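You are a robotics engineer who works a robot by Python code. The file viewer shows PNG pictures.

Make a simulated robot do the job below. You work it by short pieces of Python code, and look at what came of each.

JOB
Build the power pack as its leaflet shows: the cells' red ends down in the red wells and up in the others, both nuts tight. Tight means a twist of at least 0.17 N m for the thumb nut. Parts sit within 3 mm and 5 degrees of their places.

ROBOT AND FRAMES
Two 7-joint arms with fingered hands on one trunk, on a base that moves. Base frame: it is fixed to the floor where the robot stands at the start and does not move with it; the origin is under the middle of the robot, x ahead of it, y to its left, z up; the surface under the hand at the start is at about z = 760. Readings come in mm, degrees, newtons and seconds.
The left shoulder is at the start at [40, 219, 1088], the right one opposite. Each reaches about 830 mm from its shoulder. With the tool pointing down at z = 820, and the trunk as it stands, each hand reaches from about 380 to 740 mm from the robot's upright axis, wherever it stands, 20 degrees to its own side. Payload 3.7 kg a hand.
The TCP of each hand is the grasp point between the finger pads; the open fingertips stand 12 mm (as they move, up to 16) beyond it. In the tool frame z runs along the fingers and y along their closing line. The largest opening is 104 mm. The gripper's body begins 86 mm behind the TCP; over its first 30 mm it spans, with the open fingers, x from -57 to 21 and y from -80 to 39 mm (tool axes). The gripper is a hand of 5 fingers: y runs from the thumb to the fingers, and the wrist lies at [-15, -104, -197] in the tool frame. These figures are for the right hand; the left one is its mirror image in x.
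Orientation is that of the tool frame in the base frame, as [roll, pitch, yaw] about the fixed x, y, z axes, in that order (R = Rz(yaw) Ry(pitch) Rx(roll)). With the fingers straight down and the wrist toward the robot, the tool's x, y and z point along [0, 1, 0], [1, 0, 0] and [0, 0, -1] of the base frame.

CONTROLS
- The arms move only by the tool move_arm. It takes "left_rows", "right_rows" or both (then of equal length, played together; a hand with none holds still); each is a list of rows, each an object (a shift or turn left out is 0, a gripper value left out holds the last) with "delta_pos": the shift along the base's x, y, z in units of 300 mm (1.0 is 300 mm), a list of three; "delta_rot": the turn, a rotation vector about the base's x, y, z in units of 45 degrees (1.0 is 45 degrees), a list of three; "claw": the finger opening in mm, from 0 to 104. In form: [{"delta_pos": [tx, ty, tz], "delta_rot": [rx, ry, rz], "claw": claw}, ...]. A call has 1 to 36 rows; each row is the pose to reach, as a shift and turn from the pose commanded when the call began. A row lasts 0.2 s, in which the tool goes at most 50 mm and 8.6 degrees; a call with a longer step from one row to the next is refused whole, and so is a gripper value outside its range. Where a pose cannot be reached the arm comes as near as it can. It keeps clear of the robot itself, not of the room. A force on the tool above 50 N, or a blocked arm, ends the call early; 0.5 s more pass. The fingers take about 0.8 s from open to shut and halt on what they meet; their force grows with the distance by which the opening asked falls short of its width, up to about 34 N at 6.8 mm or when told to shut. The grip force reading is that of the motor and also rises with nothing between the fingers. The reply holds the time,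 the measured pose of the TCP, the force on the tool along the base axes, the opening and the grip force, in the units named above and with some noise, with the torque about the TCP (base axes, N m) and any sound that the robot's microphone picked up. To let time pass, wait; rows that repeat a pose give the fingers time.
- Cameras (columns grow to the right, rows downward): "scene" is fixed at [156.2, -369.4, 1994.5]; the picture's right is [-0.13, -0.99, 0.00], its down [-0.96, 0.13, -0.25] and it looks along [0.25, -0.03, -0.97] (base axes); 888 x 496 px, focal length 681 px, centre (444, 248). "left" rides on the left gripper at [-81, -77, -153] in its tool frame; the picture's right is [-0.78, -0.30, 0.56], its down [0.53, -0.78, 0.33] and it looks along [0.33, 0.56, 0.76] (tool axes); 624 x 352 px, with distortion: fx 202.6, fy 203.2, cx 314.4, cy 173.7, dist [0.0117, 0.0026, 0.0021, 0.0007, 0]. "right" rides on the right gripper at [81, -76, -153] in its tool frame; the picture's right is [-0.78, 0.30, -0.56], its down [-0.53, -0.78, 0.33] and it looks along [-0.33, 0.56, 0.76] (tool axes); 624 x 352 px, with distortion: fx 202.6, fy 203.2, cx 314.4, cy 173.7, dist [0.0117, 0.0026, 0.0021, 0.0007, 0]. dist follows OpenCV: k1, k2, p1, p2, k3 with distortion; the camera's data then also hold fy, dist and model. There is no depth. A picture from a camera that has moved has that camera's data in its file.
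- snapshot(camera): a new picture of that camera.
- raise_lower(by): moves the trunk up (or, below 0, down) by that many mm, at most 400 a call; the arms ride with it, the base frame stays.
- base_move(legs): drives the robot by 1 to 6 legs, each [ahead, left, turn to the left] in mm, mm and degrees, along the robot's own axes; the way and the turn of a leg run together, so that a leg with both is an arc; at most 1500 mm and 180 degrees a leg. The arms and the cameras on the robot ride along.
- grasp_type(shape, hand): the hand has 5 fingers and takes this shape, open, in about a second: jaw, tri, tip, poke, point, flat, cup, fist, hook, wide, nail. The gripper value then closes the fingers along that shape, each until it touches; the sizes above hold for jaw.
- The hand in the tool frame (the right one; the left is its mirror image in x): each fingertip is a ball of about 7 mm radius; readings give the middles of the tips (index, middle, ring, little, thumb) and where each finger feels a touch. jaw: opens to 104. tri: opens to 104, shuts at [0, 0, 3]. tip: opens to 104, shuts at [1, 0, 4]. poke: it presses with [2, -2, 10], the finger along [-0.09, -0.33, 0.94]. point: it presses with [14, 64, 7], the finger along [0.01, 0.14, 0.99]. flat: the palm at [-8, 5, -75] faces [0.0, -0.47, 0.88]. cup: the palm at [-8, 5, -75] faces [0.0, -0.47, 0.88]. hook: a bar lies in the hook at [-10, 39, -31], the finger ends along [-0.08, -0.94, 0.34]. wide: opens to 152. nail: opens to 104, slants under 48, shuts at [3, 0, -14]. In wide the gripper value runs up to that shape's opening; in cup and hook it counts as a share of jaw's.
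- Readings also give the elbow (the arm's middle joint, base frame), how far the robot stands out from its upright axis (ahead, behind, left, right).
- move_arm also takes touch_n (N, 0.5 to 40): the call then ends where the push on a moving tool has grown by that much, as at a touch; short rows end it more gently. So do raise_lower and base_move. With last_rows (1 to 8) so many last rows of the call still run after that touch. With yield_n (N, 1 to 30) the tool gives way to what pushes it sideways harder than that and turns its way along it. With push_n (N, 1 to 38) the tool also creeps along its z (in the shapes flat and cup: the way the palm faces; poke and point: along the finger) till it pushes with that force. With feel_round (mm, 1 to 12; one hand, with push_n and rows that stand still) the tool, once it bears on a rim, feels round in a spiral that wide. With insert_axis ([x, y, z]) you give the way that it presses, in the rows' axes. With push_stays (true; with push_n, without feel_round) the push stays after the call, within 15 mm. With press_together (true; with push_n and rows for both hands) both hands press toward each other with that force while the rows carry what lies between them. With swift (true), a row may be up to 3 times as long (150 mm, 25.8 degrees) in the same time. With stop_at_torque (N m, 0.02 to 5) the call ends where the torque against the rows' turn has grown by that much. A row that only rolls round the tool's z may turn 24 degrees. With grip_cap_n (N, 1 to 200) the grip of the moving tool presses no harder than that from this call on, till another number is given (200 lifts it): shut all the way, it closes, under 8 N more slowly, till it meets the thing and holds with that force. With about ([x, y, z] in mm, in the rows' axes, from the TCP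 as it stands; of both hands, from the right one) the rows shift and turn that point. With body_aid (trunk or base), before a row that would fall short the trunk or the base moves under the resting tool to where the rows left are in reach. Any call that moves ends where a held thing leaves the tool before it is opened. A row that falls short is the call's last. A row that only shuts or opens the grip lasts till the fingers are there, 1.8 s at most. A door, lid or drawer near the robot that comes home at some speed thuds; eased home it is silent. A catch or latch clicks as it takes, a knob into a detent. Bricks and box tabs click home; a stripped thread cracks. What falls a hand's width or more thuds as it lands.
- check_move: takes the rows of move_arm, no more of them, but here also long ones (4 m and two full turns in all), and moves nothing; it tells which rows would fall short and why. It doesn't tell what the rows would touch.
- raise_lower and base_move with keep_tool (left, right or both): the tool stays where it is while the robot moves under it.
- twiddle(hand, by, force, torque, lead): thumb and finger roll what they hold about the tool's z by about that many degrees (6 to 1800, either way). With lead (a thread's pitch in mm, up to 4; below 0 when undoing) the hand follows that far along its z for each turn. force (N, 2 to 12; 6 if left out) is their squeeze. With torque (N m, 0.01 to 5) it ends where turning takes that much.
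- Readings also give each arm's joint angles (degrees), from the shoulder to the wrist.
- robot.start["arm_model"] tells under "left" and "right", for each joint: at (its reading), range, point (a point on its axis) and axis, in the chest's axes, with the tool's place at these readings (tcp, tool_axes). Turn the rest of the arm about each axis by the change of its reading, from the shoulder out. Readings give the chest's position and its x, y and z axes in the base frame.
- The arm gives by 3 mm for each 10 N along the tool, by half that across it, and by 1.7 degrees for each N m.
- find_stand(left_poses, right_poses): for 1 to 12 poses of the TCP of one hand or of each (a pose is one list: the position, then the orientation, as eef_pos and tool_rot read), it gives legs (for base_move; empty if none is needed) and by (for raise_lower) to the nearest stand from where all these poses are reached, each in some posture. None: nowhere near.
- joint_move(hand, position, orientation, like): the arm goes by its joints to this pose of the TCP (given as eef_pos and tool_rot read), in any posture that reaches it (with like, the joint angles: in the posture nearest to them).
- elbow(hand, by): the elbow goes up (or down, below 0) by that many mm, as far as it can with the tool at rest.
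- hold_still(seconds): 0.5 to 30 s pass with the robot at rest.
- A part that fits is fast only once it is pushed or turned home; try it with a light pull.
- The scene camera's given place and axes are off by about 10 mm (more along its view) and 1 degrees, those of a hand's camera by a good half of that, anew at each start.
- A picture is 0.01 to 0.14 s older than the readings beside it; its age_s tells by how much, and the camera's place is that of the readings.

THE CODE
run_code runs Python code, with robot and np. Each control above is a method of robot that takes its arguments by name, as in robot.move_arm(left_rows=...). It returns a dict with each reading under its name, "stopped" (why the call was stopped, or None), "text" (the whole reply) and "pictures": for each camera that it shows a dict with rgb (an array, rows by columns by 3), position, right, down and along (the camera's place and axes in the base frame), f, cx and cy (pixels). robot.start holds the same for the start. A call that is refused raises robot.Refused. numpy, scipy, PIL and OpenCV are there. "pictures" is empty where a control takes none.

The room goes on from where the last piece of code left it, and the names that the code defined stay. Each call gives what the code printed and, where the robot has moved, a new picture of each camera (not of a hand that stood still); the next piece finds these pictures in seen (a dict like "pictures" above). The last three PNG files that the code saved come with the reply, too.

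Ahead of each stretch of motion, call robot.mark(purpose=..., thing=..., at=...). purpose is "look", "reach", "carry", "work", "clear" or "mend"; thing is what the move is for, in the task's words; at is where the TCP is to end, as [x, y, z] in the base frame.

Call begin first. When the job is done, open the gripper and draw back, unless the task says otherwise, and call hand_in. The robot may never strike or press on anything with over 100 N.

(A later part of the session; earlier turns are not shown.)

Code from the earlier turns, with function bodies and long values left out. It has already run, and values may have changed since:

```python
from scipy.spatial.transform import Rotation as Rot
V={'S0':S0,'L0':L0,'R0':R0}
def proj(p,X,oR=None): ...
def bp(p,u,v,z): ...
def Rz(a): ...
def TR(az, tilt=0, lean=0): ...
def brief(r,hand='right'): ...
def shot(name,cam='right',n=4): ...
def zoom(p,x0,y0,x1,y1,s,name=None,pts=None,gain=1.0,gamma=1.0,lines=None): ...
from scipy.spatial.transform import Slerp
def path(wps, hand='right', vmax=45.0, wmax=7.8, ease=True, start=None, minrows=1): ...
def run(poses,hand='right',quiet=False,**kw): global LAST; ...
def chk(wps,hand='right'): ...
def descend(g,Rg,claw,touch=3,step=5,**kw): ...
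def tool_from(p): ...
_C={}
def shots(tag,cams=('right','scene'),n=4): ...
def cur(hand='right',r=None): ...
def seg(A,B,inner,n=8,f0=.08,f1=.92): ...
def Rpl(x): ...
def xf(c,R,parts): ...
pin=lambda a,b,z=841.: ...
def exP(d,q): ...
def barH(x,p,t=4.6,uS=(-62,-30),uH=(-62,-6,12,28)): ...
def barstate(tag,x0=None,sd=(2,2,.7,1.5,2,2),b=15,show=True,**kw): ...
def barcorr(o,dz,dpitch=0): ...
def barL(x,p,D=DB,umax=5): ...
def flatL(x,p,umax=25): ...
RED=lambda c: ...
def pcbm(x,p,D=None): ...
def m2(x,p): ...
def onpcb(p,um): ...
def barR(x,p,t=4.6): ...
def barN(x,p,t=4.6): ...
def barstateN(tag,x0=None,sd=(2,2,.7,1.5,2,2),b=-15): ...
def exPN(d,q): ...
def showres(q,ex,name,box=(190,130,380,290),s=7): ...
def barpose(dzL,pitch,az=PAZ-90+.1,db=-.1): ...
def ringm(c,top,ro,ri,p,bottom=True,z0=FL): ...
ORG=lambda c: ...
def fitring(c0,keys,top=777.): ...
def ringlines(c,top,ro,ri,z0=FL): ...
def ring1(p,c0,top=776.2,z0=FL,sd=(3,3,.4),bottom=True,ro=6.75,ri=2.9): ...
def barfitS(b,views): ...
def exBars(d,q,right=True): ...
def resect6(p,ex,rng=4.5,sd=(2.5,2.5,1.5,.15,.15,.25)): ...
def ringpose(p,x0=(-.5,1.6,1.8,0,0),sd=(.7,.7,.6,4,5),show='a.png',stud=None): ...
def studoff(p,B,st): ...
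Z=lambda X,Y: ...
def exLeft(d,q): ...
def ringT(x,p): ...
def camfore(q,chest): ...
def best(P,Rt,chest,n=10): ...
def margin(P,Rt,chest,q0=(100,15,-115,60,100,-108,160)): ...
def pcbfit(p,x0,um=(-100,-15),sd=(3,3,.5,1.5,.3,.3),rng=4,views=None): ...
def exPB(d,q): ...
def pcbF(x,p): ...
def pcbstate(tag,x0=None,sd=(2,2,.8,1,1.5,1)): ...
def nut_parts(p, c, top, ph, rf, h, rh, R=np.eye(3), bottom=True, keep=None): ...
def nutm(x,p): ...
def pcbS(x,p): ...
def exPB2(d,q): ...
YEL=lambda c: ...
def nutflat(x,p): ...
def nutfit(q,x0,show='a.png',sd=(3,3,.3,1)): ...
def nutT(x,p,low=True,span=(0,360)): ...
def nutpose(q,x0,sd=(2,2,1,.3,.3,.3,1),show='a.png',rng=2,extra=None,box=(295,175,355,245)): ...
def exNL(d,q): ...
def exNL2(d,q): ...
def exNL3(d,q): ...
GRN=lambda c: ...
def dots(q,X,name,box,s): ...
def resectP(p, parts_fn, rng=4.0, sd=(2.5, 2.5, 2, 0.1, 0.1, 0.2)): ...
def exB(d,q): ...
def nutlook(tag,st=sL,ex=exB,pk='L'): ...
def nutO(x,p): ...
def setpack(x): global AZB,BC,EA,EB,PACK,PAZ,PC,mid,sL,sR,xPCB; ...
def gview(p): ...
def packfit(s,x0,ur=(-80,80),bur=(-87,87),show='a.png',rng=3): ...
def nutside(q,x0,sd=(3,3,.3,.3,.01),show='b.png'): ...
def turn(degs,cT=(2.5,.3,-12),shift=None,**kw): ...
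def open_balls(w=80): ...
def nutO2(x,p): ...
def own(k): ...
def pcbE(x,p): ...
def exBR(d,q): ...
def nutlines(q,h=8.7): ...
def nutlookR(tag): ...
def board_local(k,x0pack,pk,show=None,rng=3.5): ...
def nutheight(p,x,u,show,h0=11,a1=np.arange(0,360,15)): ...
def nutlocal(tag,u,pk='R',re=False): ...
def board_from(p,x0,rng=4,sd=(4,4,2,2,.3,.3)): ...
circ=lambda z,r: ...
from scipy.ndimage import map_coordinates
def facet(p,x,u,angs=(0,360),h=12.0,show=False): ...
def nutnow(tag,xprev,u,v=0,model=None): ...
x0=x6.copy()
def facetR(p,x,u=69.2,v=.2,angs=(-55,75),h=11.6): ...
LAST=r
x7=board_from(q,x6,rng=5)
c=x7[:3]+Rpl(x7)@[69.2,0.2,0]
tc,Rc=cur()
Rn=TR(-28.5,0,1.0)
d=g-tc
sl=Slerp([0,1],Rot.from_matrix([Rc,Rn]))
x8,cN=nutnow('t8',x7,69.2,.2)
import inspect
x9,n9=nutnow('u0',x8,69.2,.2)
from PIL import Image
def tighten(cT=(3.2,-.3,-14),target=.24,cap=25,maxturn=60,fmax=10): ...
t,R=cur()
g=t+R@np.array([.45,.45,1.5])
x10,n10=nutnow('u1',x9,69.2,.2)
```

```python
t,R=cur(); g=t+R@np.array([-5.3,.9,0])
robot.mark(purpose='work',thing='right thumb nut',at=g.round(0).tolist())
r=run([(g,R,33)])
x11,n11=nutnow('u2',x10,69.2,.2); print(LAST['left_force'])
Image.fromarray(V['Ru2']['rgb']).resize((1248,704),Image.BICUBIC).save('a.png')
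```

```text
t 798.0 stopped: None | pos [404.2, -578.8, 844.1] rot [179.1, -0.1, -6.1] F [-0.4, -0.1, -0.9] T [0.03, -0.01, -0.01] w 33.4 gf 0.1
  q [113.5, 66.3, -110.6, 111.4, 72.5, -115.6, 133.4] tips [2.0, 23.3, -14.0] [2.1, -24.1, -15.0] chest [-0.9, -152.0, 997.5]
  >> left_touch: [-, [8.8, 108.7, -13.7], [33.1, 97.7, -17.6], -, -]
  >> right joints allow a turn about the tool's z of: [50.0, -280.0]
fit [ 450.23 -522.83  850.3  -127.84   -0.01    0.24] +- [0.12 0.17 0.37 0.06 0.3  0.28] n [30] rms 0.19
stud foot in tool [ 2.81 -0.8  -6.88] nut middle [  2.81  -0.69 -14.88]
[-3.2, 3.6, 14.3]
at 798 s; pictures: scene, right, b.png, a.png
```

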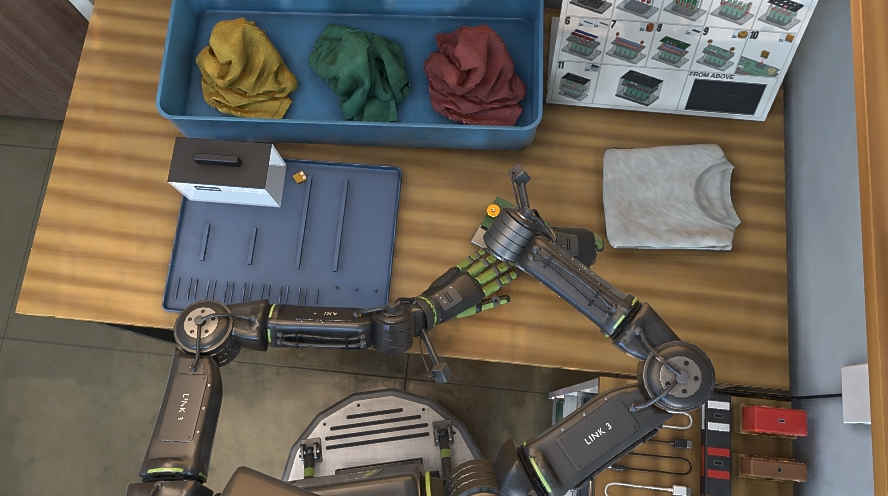

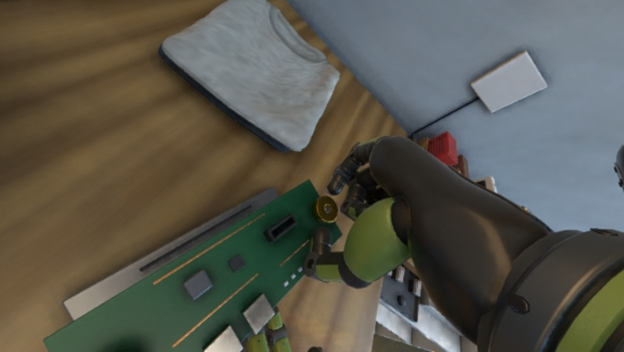

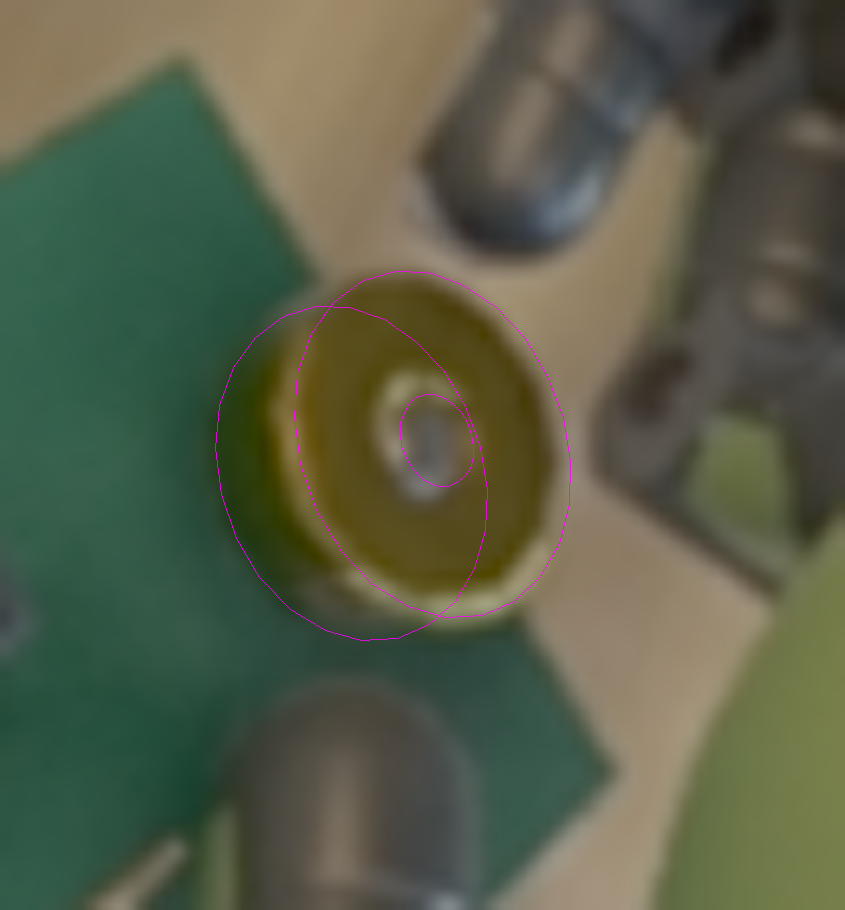

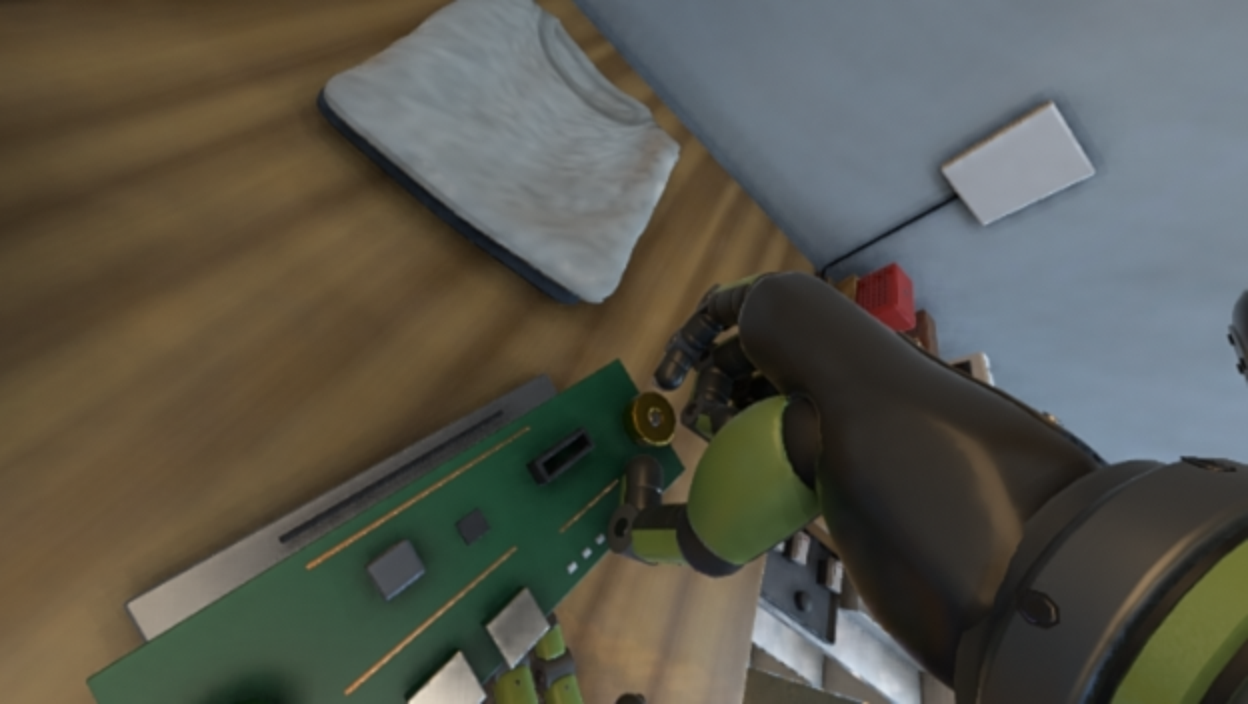

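```python
t,R=cur(); g=t+R@np.array([2.4,.2,-.3])
r=run([(g,R,33)])
x12,n12=nutnow('u3',x11,69.2,.2); print(LAST['left_force'])
```

```text
t 798.7 stopped: None | pos [405.3, -578.2, 843.8] rot [179.2, -0.1, -6.0] F [0.2, 0.0, -0.2] T [0.0, 0.02, -0.03] w 33.4 gf 0.1
  q [115.9, 65.6, -113.7, 111.1, 73.3, -114.2, 133.8] tips [2.0, 23.3, -14.0] [2.1, -24.1, -15.0] chest [-0.9, -152.0, 997.9]
  >> left_touch: [-, [10.1, 108.8, -15.1], [34.4, 97.9, -17.7], -, -]
  >> right joints allow a turn about the tool's z of: [50.0, -280.0]
fit [ 450.71 -522.47  850.98 -127.89   -0.02    0.19] +- [0.12 0.16 0.36 0.06 0.3  0.28] n [29] rms 0.07
stud foot in tool [ 1.21 -0.3  -7.28] nut middle [  1.23  -0.19 -15.28]
[-5.3, 3.7, 14.6]
at 799 s; pictures: scene, b.png
```

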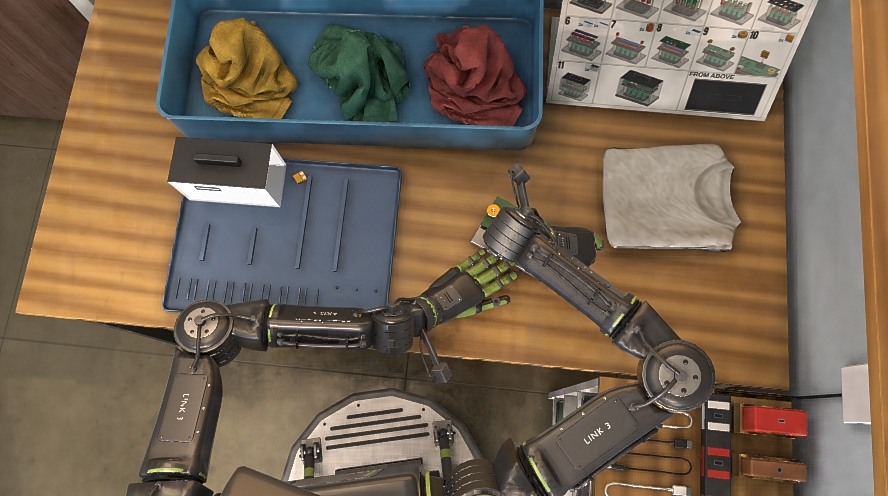

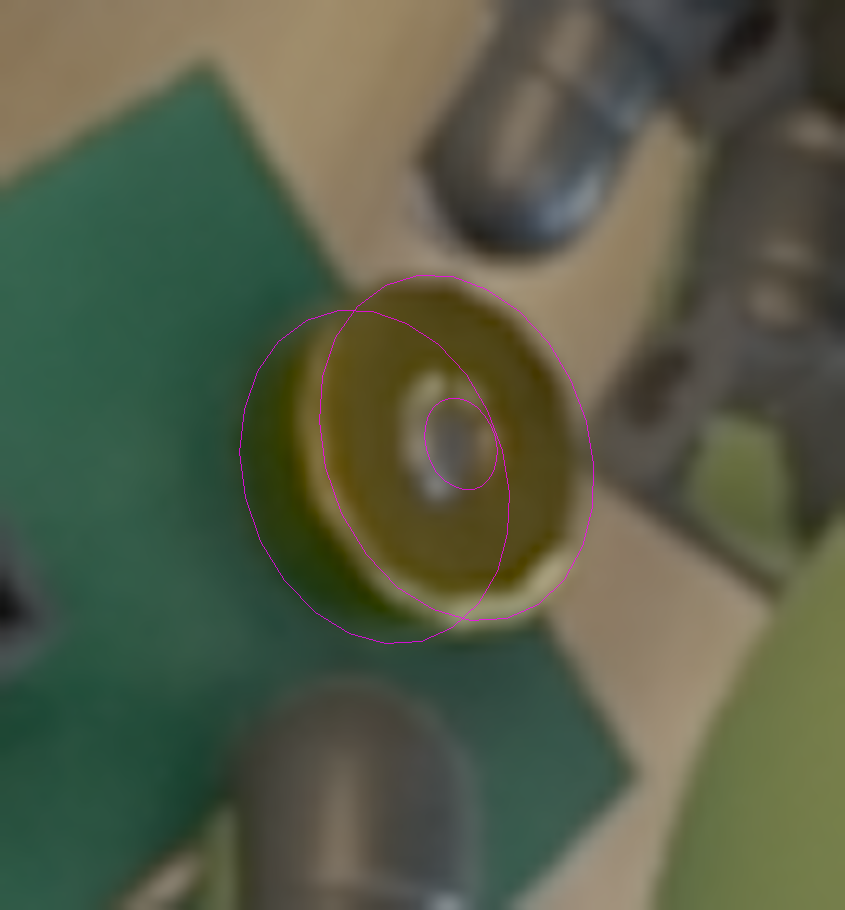

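```python
def tighten2(cT=(2.4,-.3,-14),target=.25,cap=25,maxturn=40,fmax=11,step=2.,n=9):
    t,R=cur(); r=run([(t,R,0)],grip_cap_n=cap); tot=0; ok=False
    if r['right_width']<7 or np.hypot(*r['right_force'][:2])>fmax: print('poor grip')
    else:
        for k in range(5):
            T0=LAST['right_ft_torque'][2]; y0=LAST['right_tool_rot'][2]
            degs=list(step*np.arange(1,n+1))
            r=turn(degs,cT=cT,stop_at_torque=float(np.clip(target-T0,.04,.4))); tot+=y0-r['right_tool_rot'][2]
            T=r['right_ft_torque'][2]
            if T>=target-.025: ok=True; break
            if r['right_width']<6 or (r['stopped'] and 'torque' not in r['stopped']) or np.hypot(*r['right_force'][:2])>fmax or tot>maxturn-10: break
    p=dict(robot.snapshot(camera='right')['pictures']['right']); p['cam']='right'; V['last_grip']=p
    r=robot.move_arm(right_rows=[{'claw':32}]); globals()['LAST']=r; brief(r); print('turned',round(tot,1),'reached',ok); return ok
ok=tighten2()
x13,n13=nutnow('u4',x12,69.2,.2); print(LAST['left_force'])
zoom(V['last_grip'],295,175,360,245,13,'a.png',gamma=.6)
```

```text
t 800.0 stopped: None | pos [406.9, -579.1, 844.0] rot [179.1, -0.1, -6.1] F [1.6, -0.4, -0.4] T [-0.11, 0.03, 0.06] w 16.7 gf 25.2
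  q [115.9, 65.6, -113.7, 110.9, 73.2, -114.3, 133.6] tips [3.0, 14.9, -14.9] [2.2, -16.6, -16.4] chest [-0.9, -152.0, 997.9]
  >> left_mean force: [-4.85, 5.06, 12.93]
  >> left_touch: [-, [9.7, 111.4, -17.0], [34.3, 100.4, -19.6], -, -]
  >> right_mean force: [0.1, 0.16, 0.33]
  >> right_touch: [[-0.2, 9.1, -10.1], -, -, -, [3.2, -12.0, -15.4]]
  >> right joints allow a turn about the tool's z of: [50.0, -280.0]
t 802.7 stopped: None | pos [407.7, -579.2, 844.1] rot [179.0, 0.1, -23.8] F [3.0, -0.5, -0.4] T [0.0, 0.02, 0.2] w 13.5 gf 25.0
  q [119.4, 59.6, -120.7, 102.6, 84.2, -115.7, 148.6] tips [3.4, 14.2, -13.7] [0.3, -14.5, -15.2] chest [-0.6, -152.0, 997.7]
  >> left_touch: [-, [10.9, 112.8, -17.9], [33.9, 100.0, -20.5], -, -]
  >> right_touch: [[1.4, 10.3, -13.4], -, -, -, [0.0, -10.2, -15.6]]
  >> right joints allow a turn about the tool's z of: [30.0, -300.0]
t 805.5 stopped: stopped in row 8 (right hand): the torque grew by the amount asked; the commanded pose is now the measured one | pos [407.5, -578.0, 844.3] rot [179.1, -0.1, -36.5] F [-2.3, -0.1, 0.2] T [0.02, -0.04, 0.2] w 14.2 gf 25.0
  q [122.1, 55.8, -126.3, 96.9, 93.1, -115.1, 158.6] tips [3.4, 14.2, -13.7] [2.0, -15.9, -15.0] chest [-0.7, -154.3, 996.3]
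  >> left_touch: [-, [12.7, 111.4, -18.3], [35.0, 98.1, -18.9], -, -]
  >> right_touch: [[1.9, 10.3, -13.7], -, -, -, [3.1, -11.2, -14.7]]
  >> right joints allow a turn about the tool's z of: [20.0, -310.0]
  >> stopped in row 8 (right hand): the torque grew by the amount asked; the commanded pose is now the measured one
t 807.4 stopped: None | pos [406.9, -577.6, 844.4] rot [179.1, 0.0, -36.8] F [-0.4, 0.6, 0.1] T [0.0, 0.01, 0.03] w 33.1 gf 0.0
  q [122.0, 55.6, -126.3, 96.7, 93.3, -115.1, 158.8] tips [2.3, 22.9, -14.4] [1.2, -23.3, -15.3] chest [-0.4, -153.9, 996.3]
  >> left_mean force: [-1.22, 2.44, 4.5]
  >> left_touch: [-, [12.3, 111.0, -18.0], -, -, -]
  >> right_mean force: [-0.6, -0.35, 0.11]
  >> right joints allow a turn about the tool's z of: [20.0, -310.0]
turned 30.4 reached False
fit [ 451.04 -522.71  850.45 -126.58   -0.01    0.03] +- [2.4  3.22 0.75 0.21 0.29 0.29] n [23] rms 0.46
stud foot in tool [ 1.35 -0.05 -6.77] nut middle [  1.36   0.07 -14.77]
[-1.4, 2.9, 3.9]
at 807 s; pictures: scene, right, left, b.png, a.png
```

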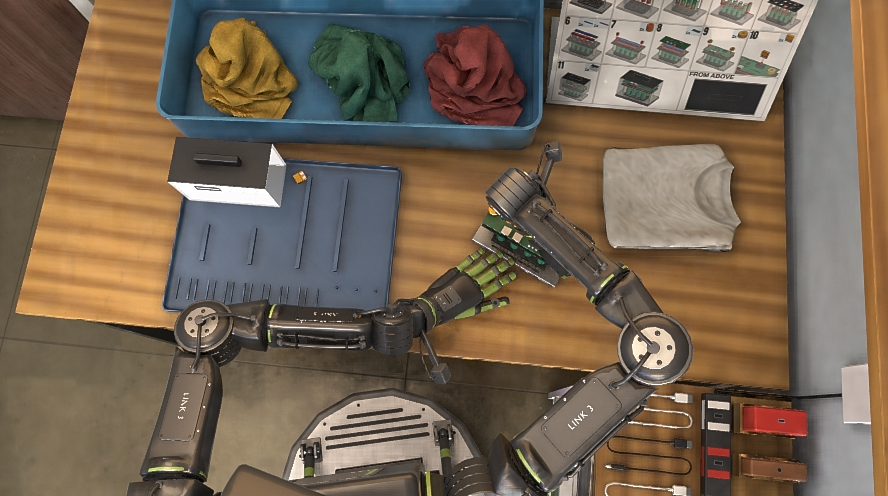

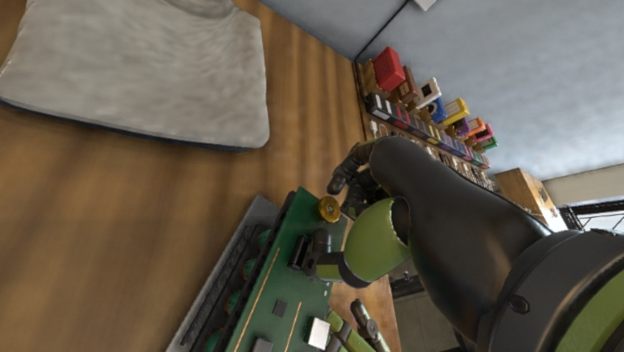

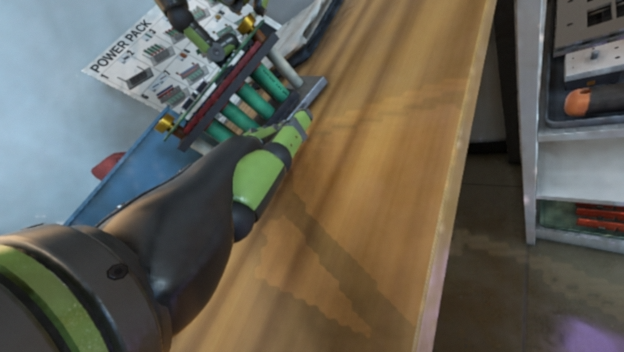

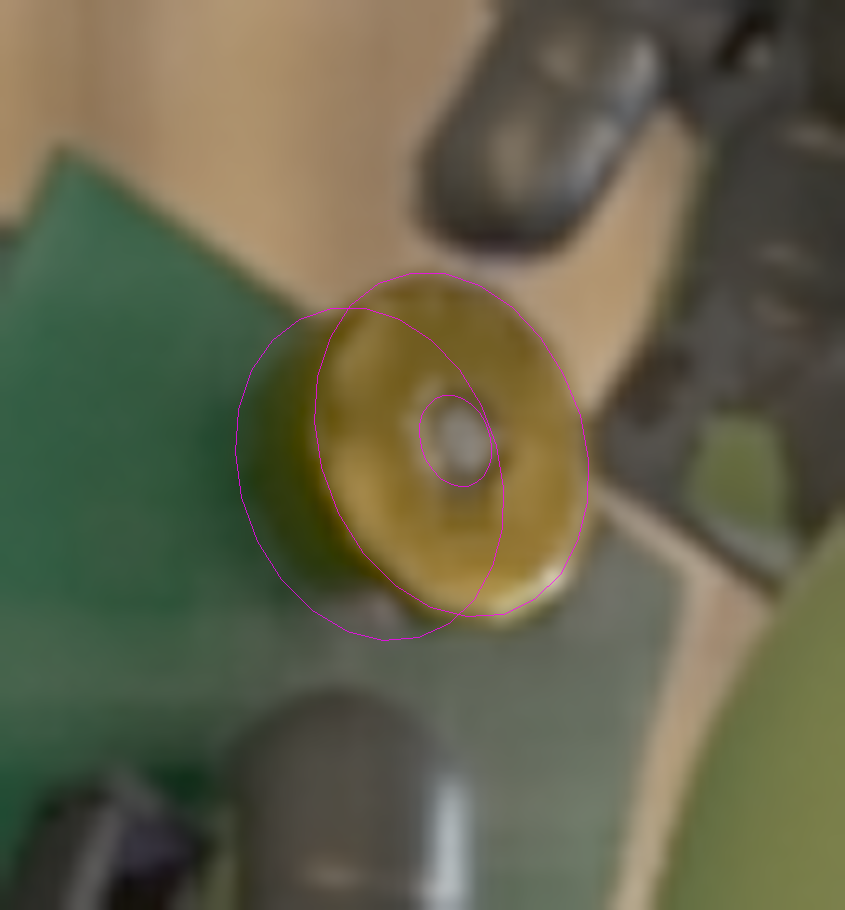

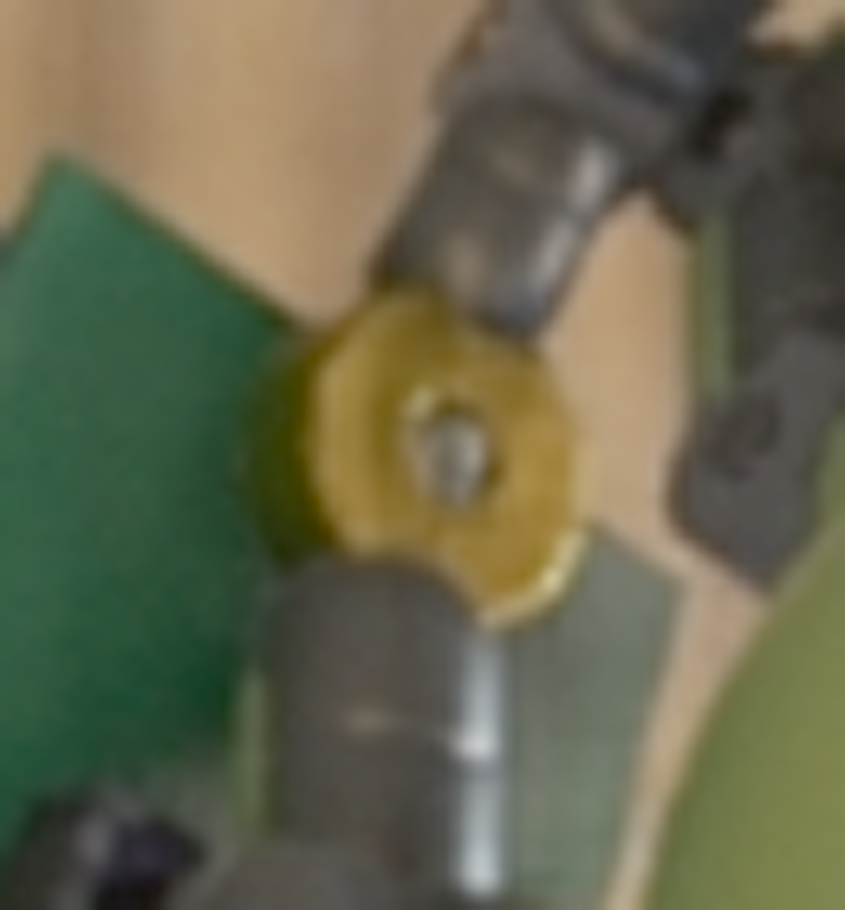

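```python
for nm in ['Ru4']:
    p=V[nm]; print(facet(p,x13,69.2))
print(LAST['text'])
```

```text
(np.float64(11.8), np.float64(0.334), np.float64(2.03), array([-0.2,  0.1]))
time_s: 807.4
left_eef_pos: [365.6, -411.6, 730.4]
left_tool_rot: [165.5, -0.6, 27.6]
left_force: [-1.4, 2.9, 3.9]
left_mean force: [-1.22, 2.44, 4.5]
left_ft_torque: [-0.47, -0.33, 0.02]
left_width: 0.0
left_grasp_force: 0.1
left_shape: flat
left_fingertips: [[-11.8, 94.7, -21.7], [10.9, 106.5, -18.6], [32.5, 97.3, -24.7], [55.0, 76.4, -36.8], [-41.8, 55.6, -47.1]]
left_touch: [-, [12.3, 111.0, -18.0], -, -, -]
left_joint angles: [72.8, -4.5, -93.2, 95.1, 34.5, -51.9, 51.3]
left_elbow: [341.9, 22.8, 900.6]
right_eef_pos: [406.9, -577.6, 844.4]
right_tool_rot: [179.1, 0.0, -36.8]
right_force: [-0.4, 0.6, 0.1]
right_mean force: [-0.6, -0.35, 0.11]
right_ft_torque: [0.0, 0.01, 0.03]
right_width: 33.1
right_grasp_force: 0.0
right_shape: nail
right_fingertips: [[2.3, 22.9, -14.4], [-8.2, -4.3, -46.9], [-25.3, -6.8, -55.3], [-37.1, -9.3, -61.5], [1.2, -23.3, -15.3]]
right_joint angles: [122.0, 55.6, -126.3, 96.7, 93.3, -115.1, 158.8]
right_elbow: [209.4, -622.9, 1090.3]
right joints allow a turn about the tool's z of: [20.0, -310.0]
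trunk travel left (down, up): [-234.0, 237.0]
robot x, y, heading: [-1.4, -154.8, -0.1]
stands out: [521.0, 425.0, 275.0, 550.0]
chest position: [-0.4, -153.9, 996.3]
chest axes: [[1.0, -0.0031, -0.0008], [0.0031, 1.0, 0.0016], [0.0008, -0.0017, 1.0]]
at 807 s; pictures: none, as the robot has not moved
```

```python
def facetG(p,c,angs=(0,360),r0=11.3,w=1.8,show=None):
    # c: centre of the nut's top (base frame); returns facet phase about the base x axis (deg, mod 30)
    f=p['f32']; th=np.radians(np.arange(angs[0],angs[1],2.)); rr=np.arange(-w,w,.05); d=np.zeros(2); r=np.full(len(th),r0)
    for it in range(4):
        RR=r[:,None]+rr[None]; X=c+np.stack([np.cos(th)[:,None]*RR,np.sin(th)[:,None]*RR,0*RR],-1); uv=proj(p,X.reshape(-1,3))
        S=map_coordinates(f[...,0]-1.1*f[...,2],[uv[:,1],uv[:,0]],order=3).reshape(RR.shape)
        g=np.clip(-np.gradient(S,axis=1),0,None); wt=g.max(1); g=g**4; re=(g*RR).sum(1)/(g.sum(1)+1e-12)
        A=np.c_[np.ones_like(th),np.cos(th),np.sin(th),np.cos(2*th),np.sin(2*th),np.cos(3*th),np.sin(3*th),np.cos(4*th),np.sin(4*th),np.cos(12*th),np.sin(12*th)]
        W=wt/wt.mean()
        for j in range(3):
            k=np.linalg.lstsq(A*W[:,None],re*W,rcond=None)[0]; res=re-A@k; W=wt/wt.mean()/np.sqrt(1+(res/.25)**2)
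        r=A[:,:3]@k[:3]
    return round(float(np.degrees(np.arctan2(k[-1],k[-2]))/12%30),1),round(float(np.hypot(*k[-2:])),3),round(float(np.median(abs(res))),3)
for nm,x in [('Ru0',x9),('Ru1',x10),('Ru2',x11),('Ru3',x12),('Ru4',x13)]:
    c=x[:3]+Rpl(x)@[69.2,.2,11.8]; print(nm,facetG(V[nm],c))
lg=V['last_grip']; lg['f32']=lg['rgb'].astype(np.float32); print('grip',facetG(lg,x13[:3]+Rpl(x13)@[69.2,.2,11.8]))
for i in range(3):
    p=shot('Rtmp','right',4); print(facetG(p,x13[:3]+Rpl(x13)@[69.2,.2,11.8]))
xb=np.r_[450.6,-522.7,850.5,-127.6,0,.2]
nL=xb[:3]+Rpl(xb)@[-70.6,-.2,0]; print(nL)
t,R=cur(); Rg=TR(-15); gL=nL-Rg@np.array([.9,-.8,-6.3]); print(gL)
wps=[(t+[0,0,22],Rz(8)@R,34),((t+gL)/2+[0,0,30],TR(-68),36),(gL+[0,0,17],Rg,36)]
chk(wps); print(len(path(wps)))
```

```text
Ru0 (3.6, 0.056, 0.092)
Ru1 (13.5, 0.074, 0.136)
Ru2 (14.5, 0.027, 0.108)
Ru3 (13.1, 0.024, 0.154)
Ru4 (20.3, 0.014, 0.144)
grip (26.4, 0.078, 0.15)
(19.5, 0.016, 0.141)
(19.4, 0.028, 0.157)
(17.7, 0.019, 0.152)
[ 493.52 -466.64  850.75]
[ 494.06 -467.72  844.45]
every row is in reach
16
at 807 s; pictures: scene
```

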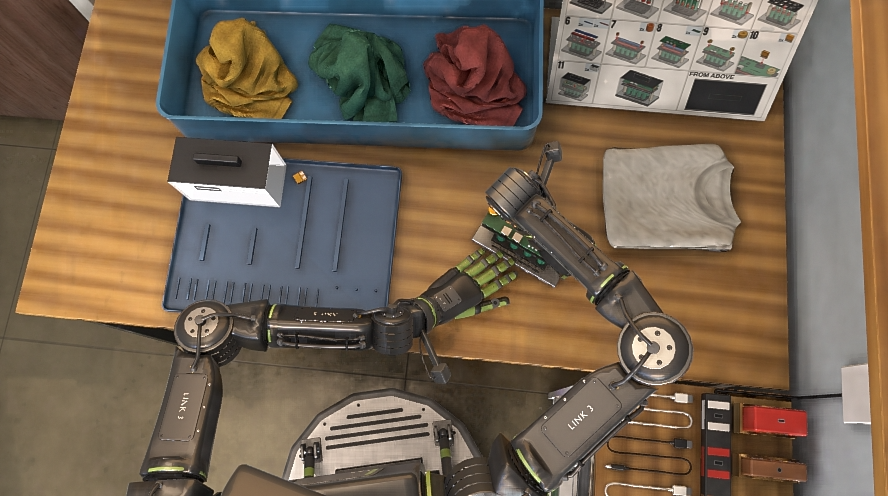

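```python
robot.mark(purpose='reach',thing='left thumb nut',at=gL.round(0).tolist())
r=run(path(wps,vmax=30))
print(LAST['left_force'],LAST['left_touch'])
shots('u5',['right','scene'],4); p=V['Ru5']; p['rt']=tool_from(p)
Image.fromarray(p['rgb']).resize((1248,704),Image.BICUBIC).save('a.png')
```

```text
t 811.1 stopped: None | pos [492.7, -467.2, 860.9] rot [-179.9, 0.0, 74.8] F [0.5, 0.4, -0.9] T [0.02, 0.0, 0.02] w 36.1 gf 0.0
  q [127.4, 63.4, -123.7, 114.7, 70.2, -68.1, 69.2] tips [2.1, 24.4, -13.5] [2.3, -26.3, -14.9] chest [-0.2, -155.3, 999.1]
  >> left_touch: [-, [11.5, 110.4, -17.0], [33.6, 98.2, -19.0], -, -]
  >> right joints allow a turn about the tool's z of: [140.0, -200.0]
[-0.5, 2.3, 3.4] [None, [11.5, 110.4, -17.0], [33.6, 98.2, -19.0], None, None]
at 811 s; pictures: scene, right, a.png
```

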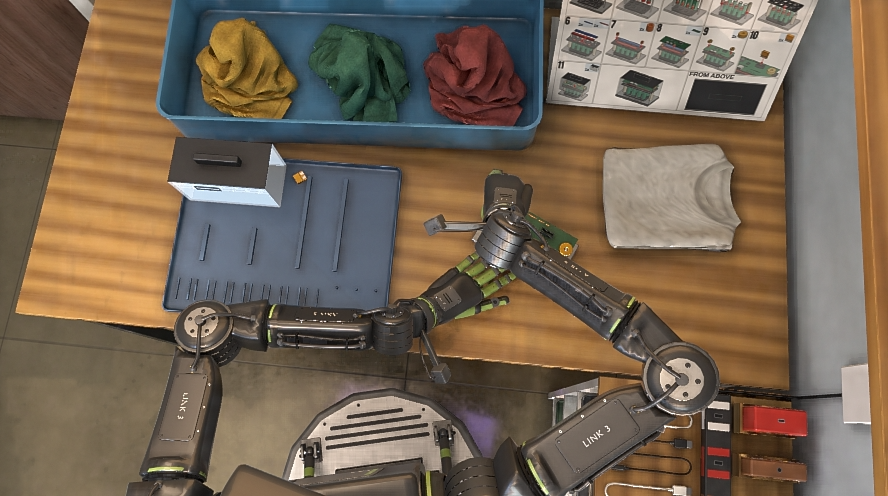

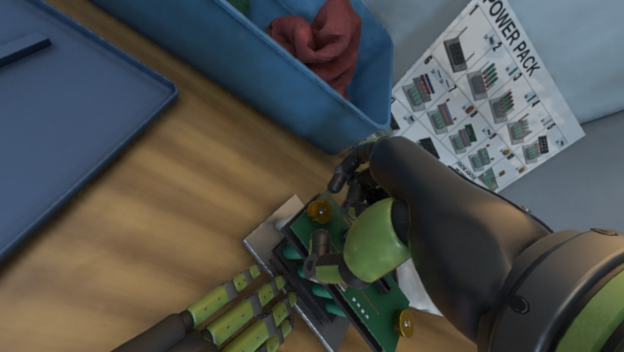

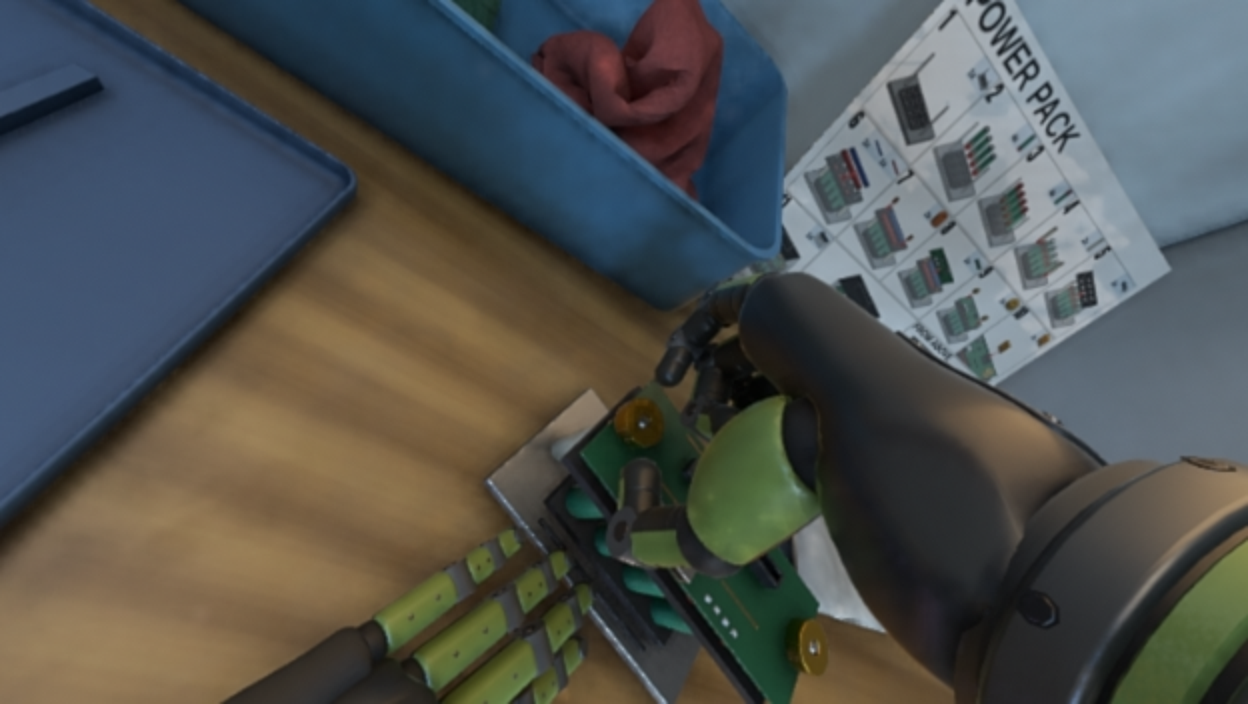

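```python
robot.mark(purpose='work',thing='base of the power pack (hold it down)',at=[366,-412,728])
r=robot.move_arm(left_rows=[{}]*6,push_n=15,push_stays=True,insert_axis=[0,0,-1]); LAST=r; brief(r,'left')
def edL(x,p):
    c=np.array(x[:3]);R=Rpl(x);L,W=79,30;A=lambda u,v,w=0:np.array([u,v,w],float)
    return xf(c,R,[seg(A(-L,-W),A(-L,-8),A(4,0),8),seg(A(-L,-W,-2),A(-55,-W,-2),A(0,4),8),seg(A(8,-W,-2),A(72,-W,-2),A(0,4),14),seg(A(-L,W),A(-50,W),A(0,-4),8),seg(A(35,W),A(L,W),A(0,-4),8),seg(A(L,-W),A(L,-10),A(-4,0),6),seg(A(L,14),A(L,W),A(-4,0),5)])
x14,n14=nutnow('u6',xb,-70.6,-.2,model=edL); p=V['Ru6']; dots(p,edL(x14,p)[0],'a.png',(270,180,430,352),6)
```

```text
t 812.8 stopped: None | pos [364.1, -412.8, 723.2] rot [163.8, -1.0, 27.6] F [-3.5, 6.9, 11.3] T [-1.16, -0.8, 0.12] w 0.0 gf 0.0
  q [70.6, -4.1, -93.9, 95.1, 30.4, -50.7, 52.3] tips [-12.6, 93.3, -20.7] [-41.6, 56.7, -47.2] chest [-0.2, -152.7, 997.8]
  >> left_mean force: [-2.77, 5.39, 8.55]
  >> left_still pressing with: 15
  >> left_touch: [-, [11.8, 113.2, -21.5], [32.8, 99.2, -22.4], -, -]
  >> right_mean force: [-0.02, 0.08, 0.07]
  >> left joints allow a turn about the tool's z of: [30.0, -50.0]
fit [ 451.4  -524.75  848.07 -124.94   -0.4    -0.39] +- [0.12 0.34 0.42 0.13 0.23 0.19] n [48] rms 0.44
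stud foot in tool [ 1.73 -1.9  12.9 ] nut middle [ 1.73 -1.91  4.9 ]
at 813 s; pictures: scene, left, b.png, a.png
```

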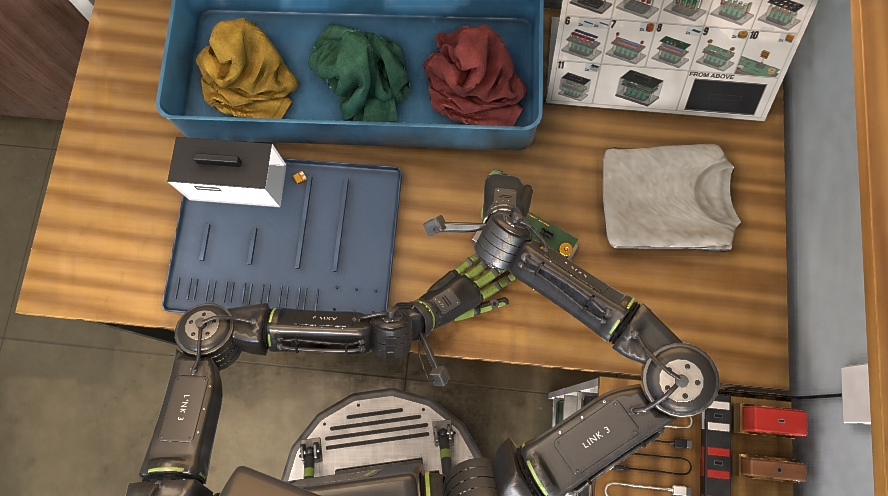

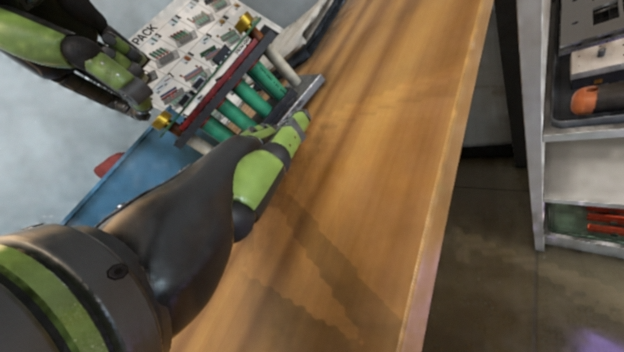

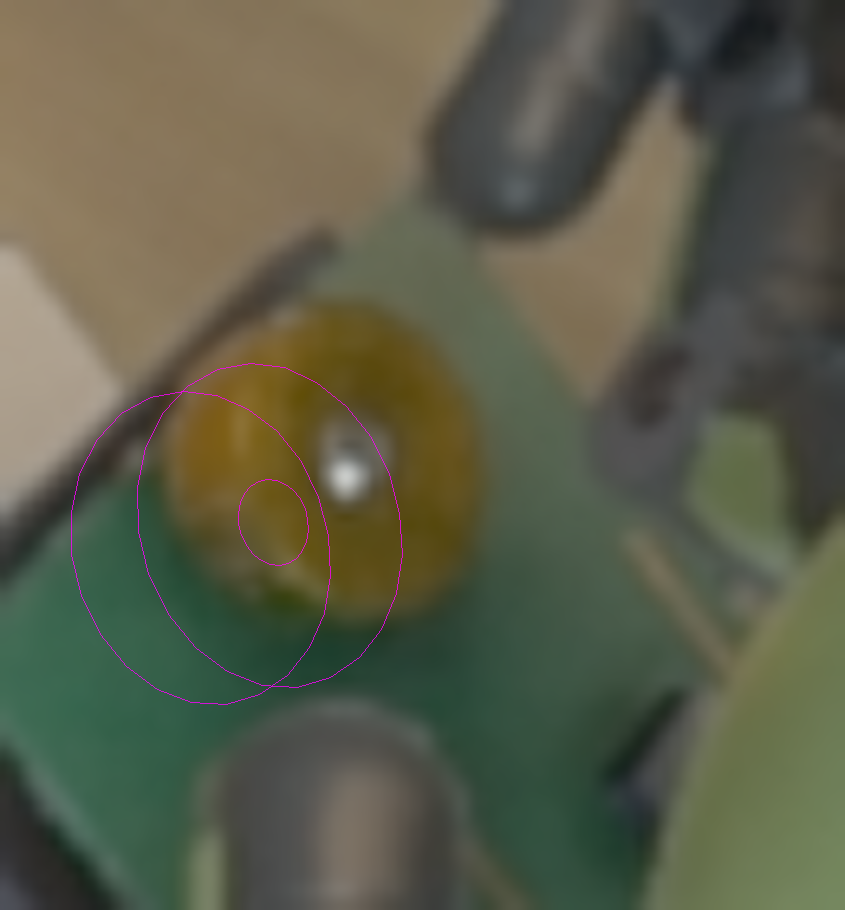

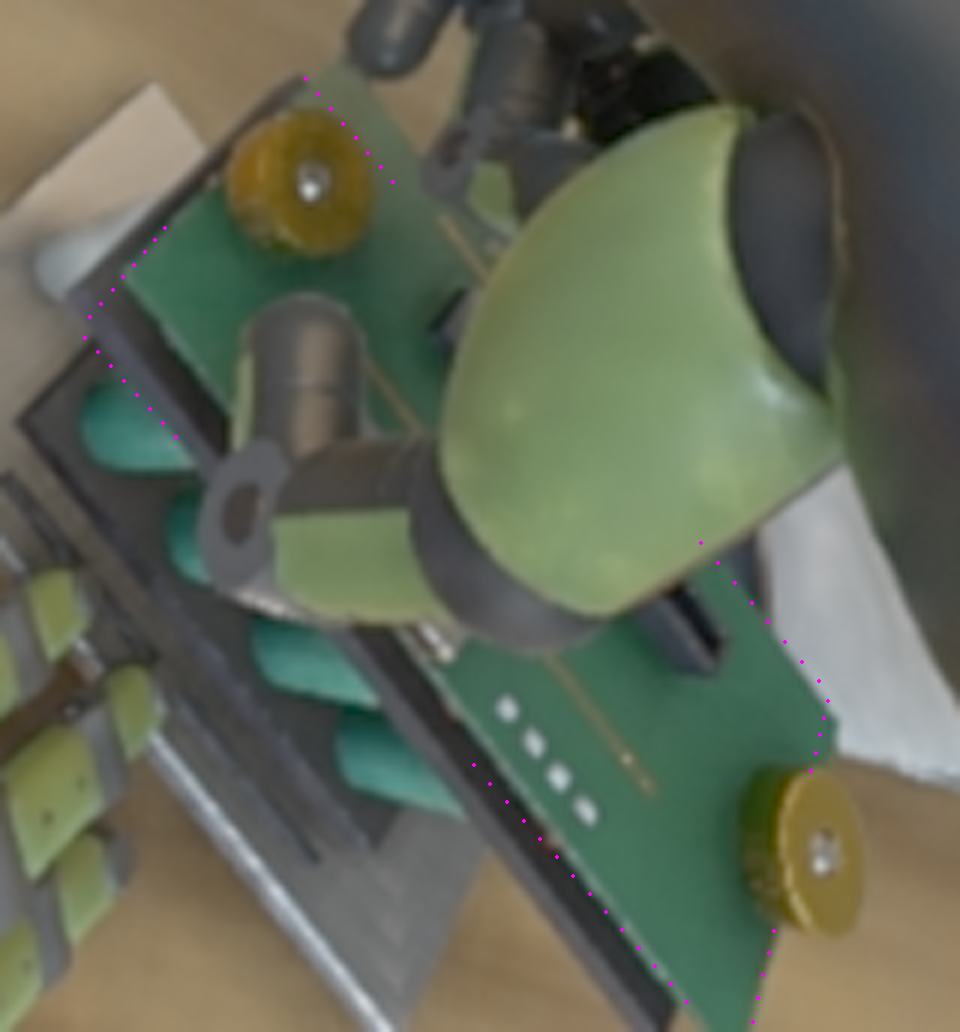

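```python
p=shot('Ru6','right',6); p['rt']=tool_from(p)
def fromstuds(p,uvL,uvR,z=862.5):
    A=bp(p,[uvL],z)[0] if np.ndim(bp(p,[uvL],z))>1 else bp(p,[uvL],z); B=bp(p,[uvR],z)[0] if np.ndim(bp(p,[uvR],z))>1 else bp(p,[uvR],z)
    d=B-A; print(A,B,np.linalg.norm(d)); return np.r_[(A+B)[:2]/2+d[:2]/np.linalg.norm(d)*.7,z-12,np.degrees(np.arctan2(d[1],d[0])),0,0]
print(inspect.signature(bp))
x0=fromstuds(p,(321.5,210.2),(406.7,322.2)); print(x0)
x14,n14=nutnow('u6',x0,-70.6,-.2,model=edL); p=V['Ru6']; dots(p,edL(x14,p)[0],'a.png',(270,180,430,352),6)
```

```text
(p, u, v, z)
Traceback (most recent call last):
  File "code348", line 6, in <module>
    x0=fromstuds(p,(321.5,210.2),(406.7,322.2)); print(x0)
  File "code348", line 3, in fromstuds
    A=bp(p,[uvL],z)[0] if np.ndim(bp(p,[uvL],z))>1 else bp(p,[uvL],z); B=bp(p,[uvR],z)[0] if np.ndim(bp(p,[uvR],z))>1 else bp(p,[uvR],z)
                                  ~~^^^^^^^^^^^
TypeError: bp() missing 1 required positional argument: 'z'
at 813 s; pictures: none, as the robot has not moved
```

```python
def fromstuds(p,uvL,uvR,z=862.5):
    A=np.ravel(bp(p,*uvL,z)); B=np.ravel(bp(p,*uvR,z))
    d=B-A; print(A,B,np.linalg.norm(d)); return np.r_[(A+B)[:2]/2+d[:2]/np.linalg.norm(d)*.7,z-12,np.degrees(np.arctan2(d[1],d[0])),0,0]
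x0=fromstuds(p,(321.5,210.2),(406.7,322.2)); print(x0)
x14,n14=nutnow('u6',x0,-70.6,-.2,model=edL); p=V['Ru6']; dots(p,edL(x14,p)[0],'a.png',(270,180,430,352),6)
```

```text
[ 496.25 -471.04  862.5 ] [ 409.36 -578.87  862.5 ] 138.48037454729823
[ 452.37 -525.5   850.5  -128.86    0.      0.  ]
fit [ 453.83 -528.5   848.1  -129.39   -0.38   -0.2 ] +- [0.11 0.32 0.41 0.12 0.21 0.17] n [54] rms 0.24
stud foot in tool [-3.3   6.51 12.63] nut middle [-3.3   6.51  4.63]
at 813 s; pictures: b.png, a.png
```

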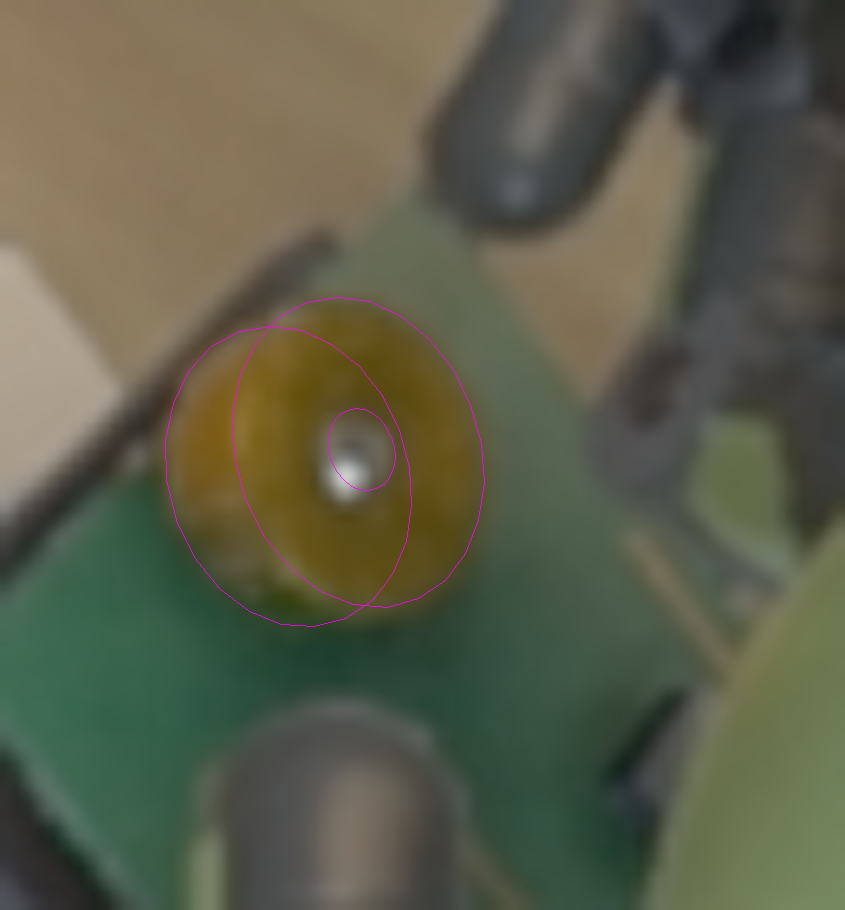

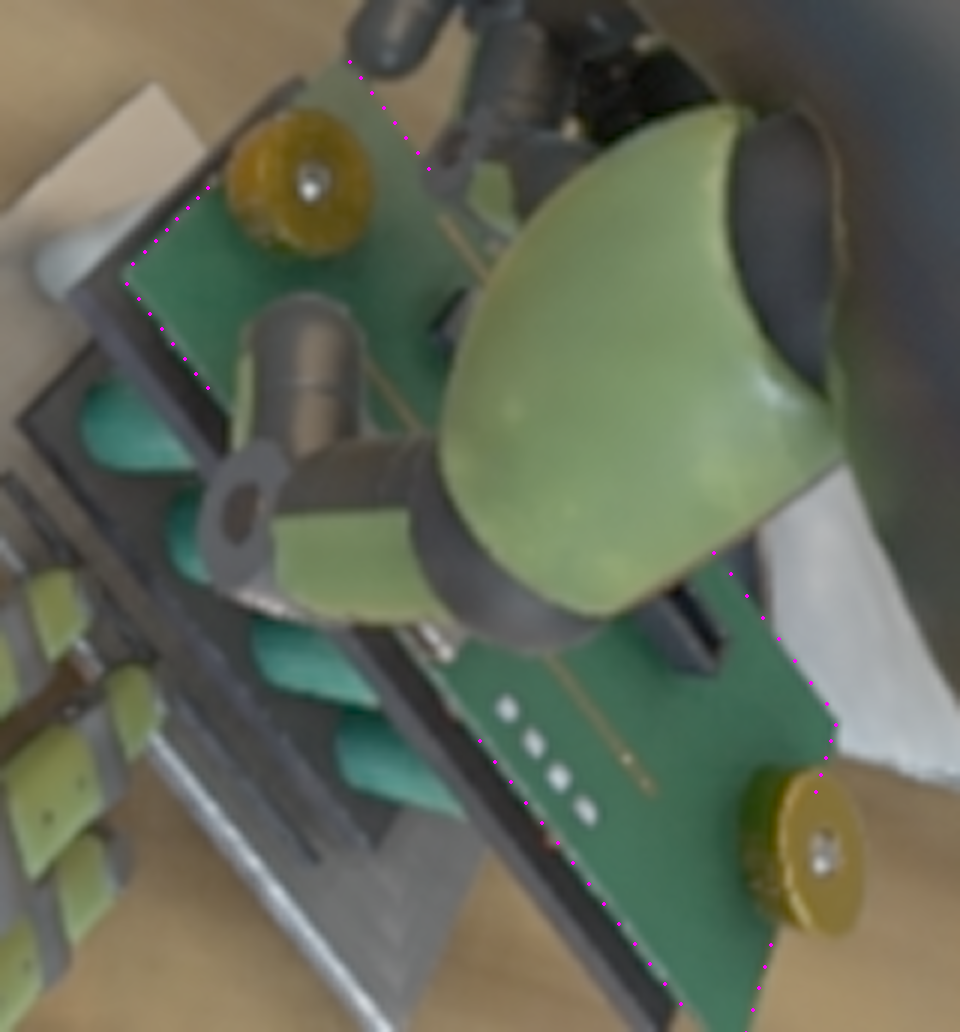

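```python
t,R=cur(); g=t+R@np.array([-4.2,6.7,18.0])
robot.mark(purpose='reach',thing='left thumb nut',at=g.round(0).tolist())
r=descend(g,R,34,touch=2.5,step=4)
x15,n15=nutnow('u7',x14,-70.6,-.2,model=edL); print(LAST['left_force']); p=V['Ru7']; dots(p,edL(x15,p)[0],'a.png',(270,180,450,352),5)
```

```text
t 815.0 stopped: None | pos [497.3, -472.7, 844.0] rot [179.9, -0.1, 75.2] F [-0.2, 0.3, 0.2] T [0.01, 0.03, 0.02] w 35.1 gf 0.1
  q [123.1, 64.3, -121.5, 113.6, 67.9, -66.8, 68.4] tips [2.7, 24.7, -13.8] [2.0, -24.5, -14.6] chest [-0.2, -153.6, 995.7]
  >> left_still pressing with: 15
  >> left_touch: [-, [10.4, 110.7, -17.5], [32.8, 95.2, -19.8], -, -]
  >> right joints allow a turn about the tool's z of: [140.0, -200.0]
fit [ 454.29 -526.89  848.46 -129.57   -0.5    -0.44] +- [0.13 0.38 0.51 0.12 0.27 0.18] n [43] rms 0.23
stud foot in tool [-0.38 -0.04 -3.96] nut middle [ -0.36  -0.03 -11.96]
[-1.8, 3.8, 15.5]
at 815 s; pictures: scene, right, b.png, a.png
```

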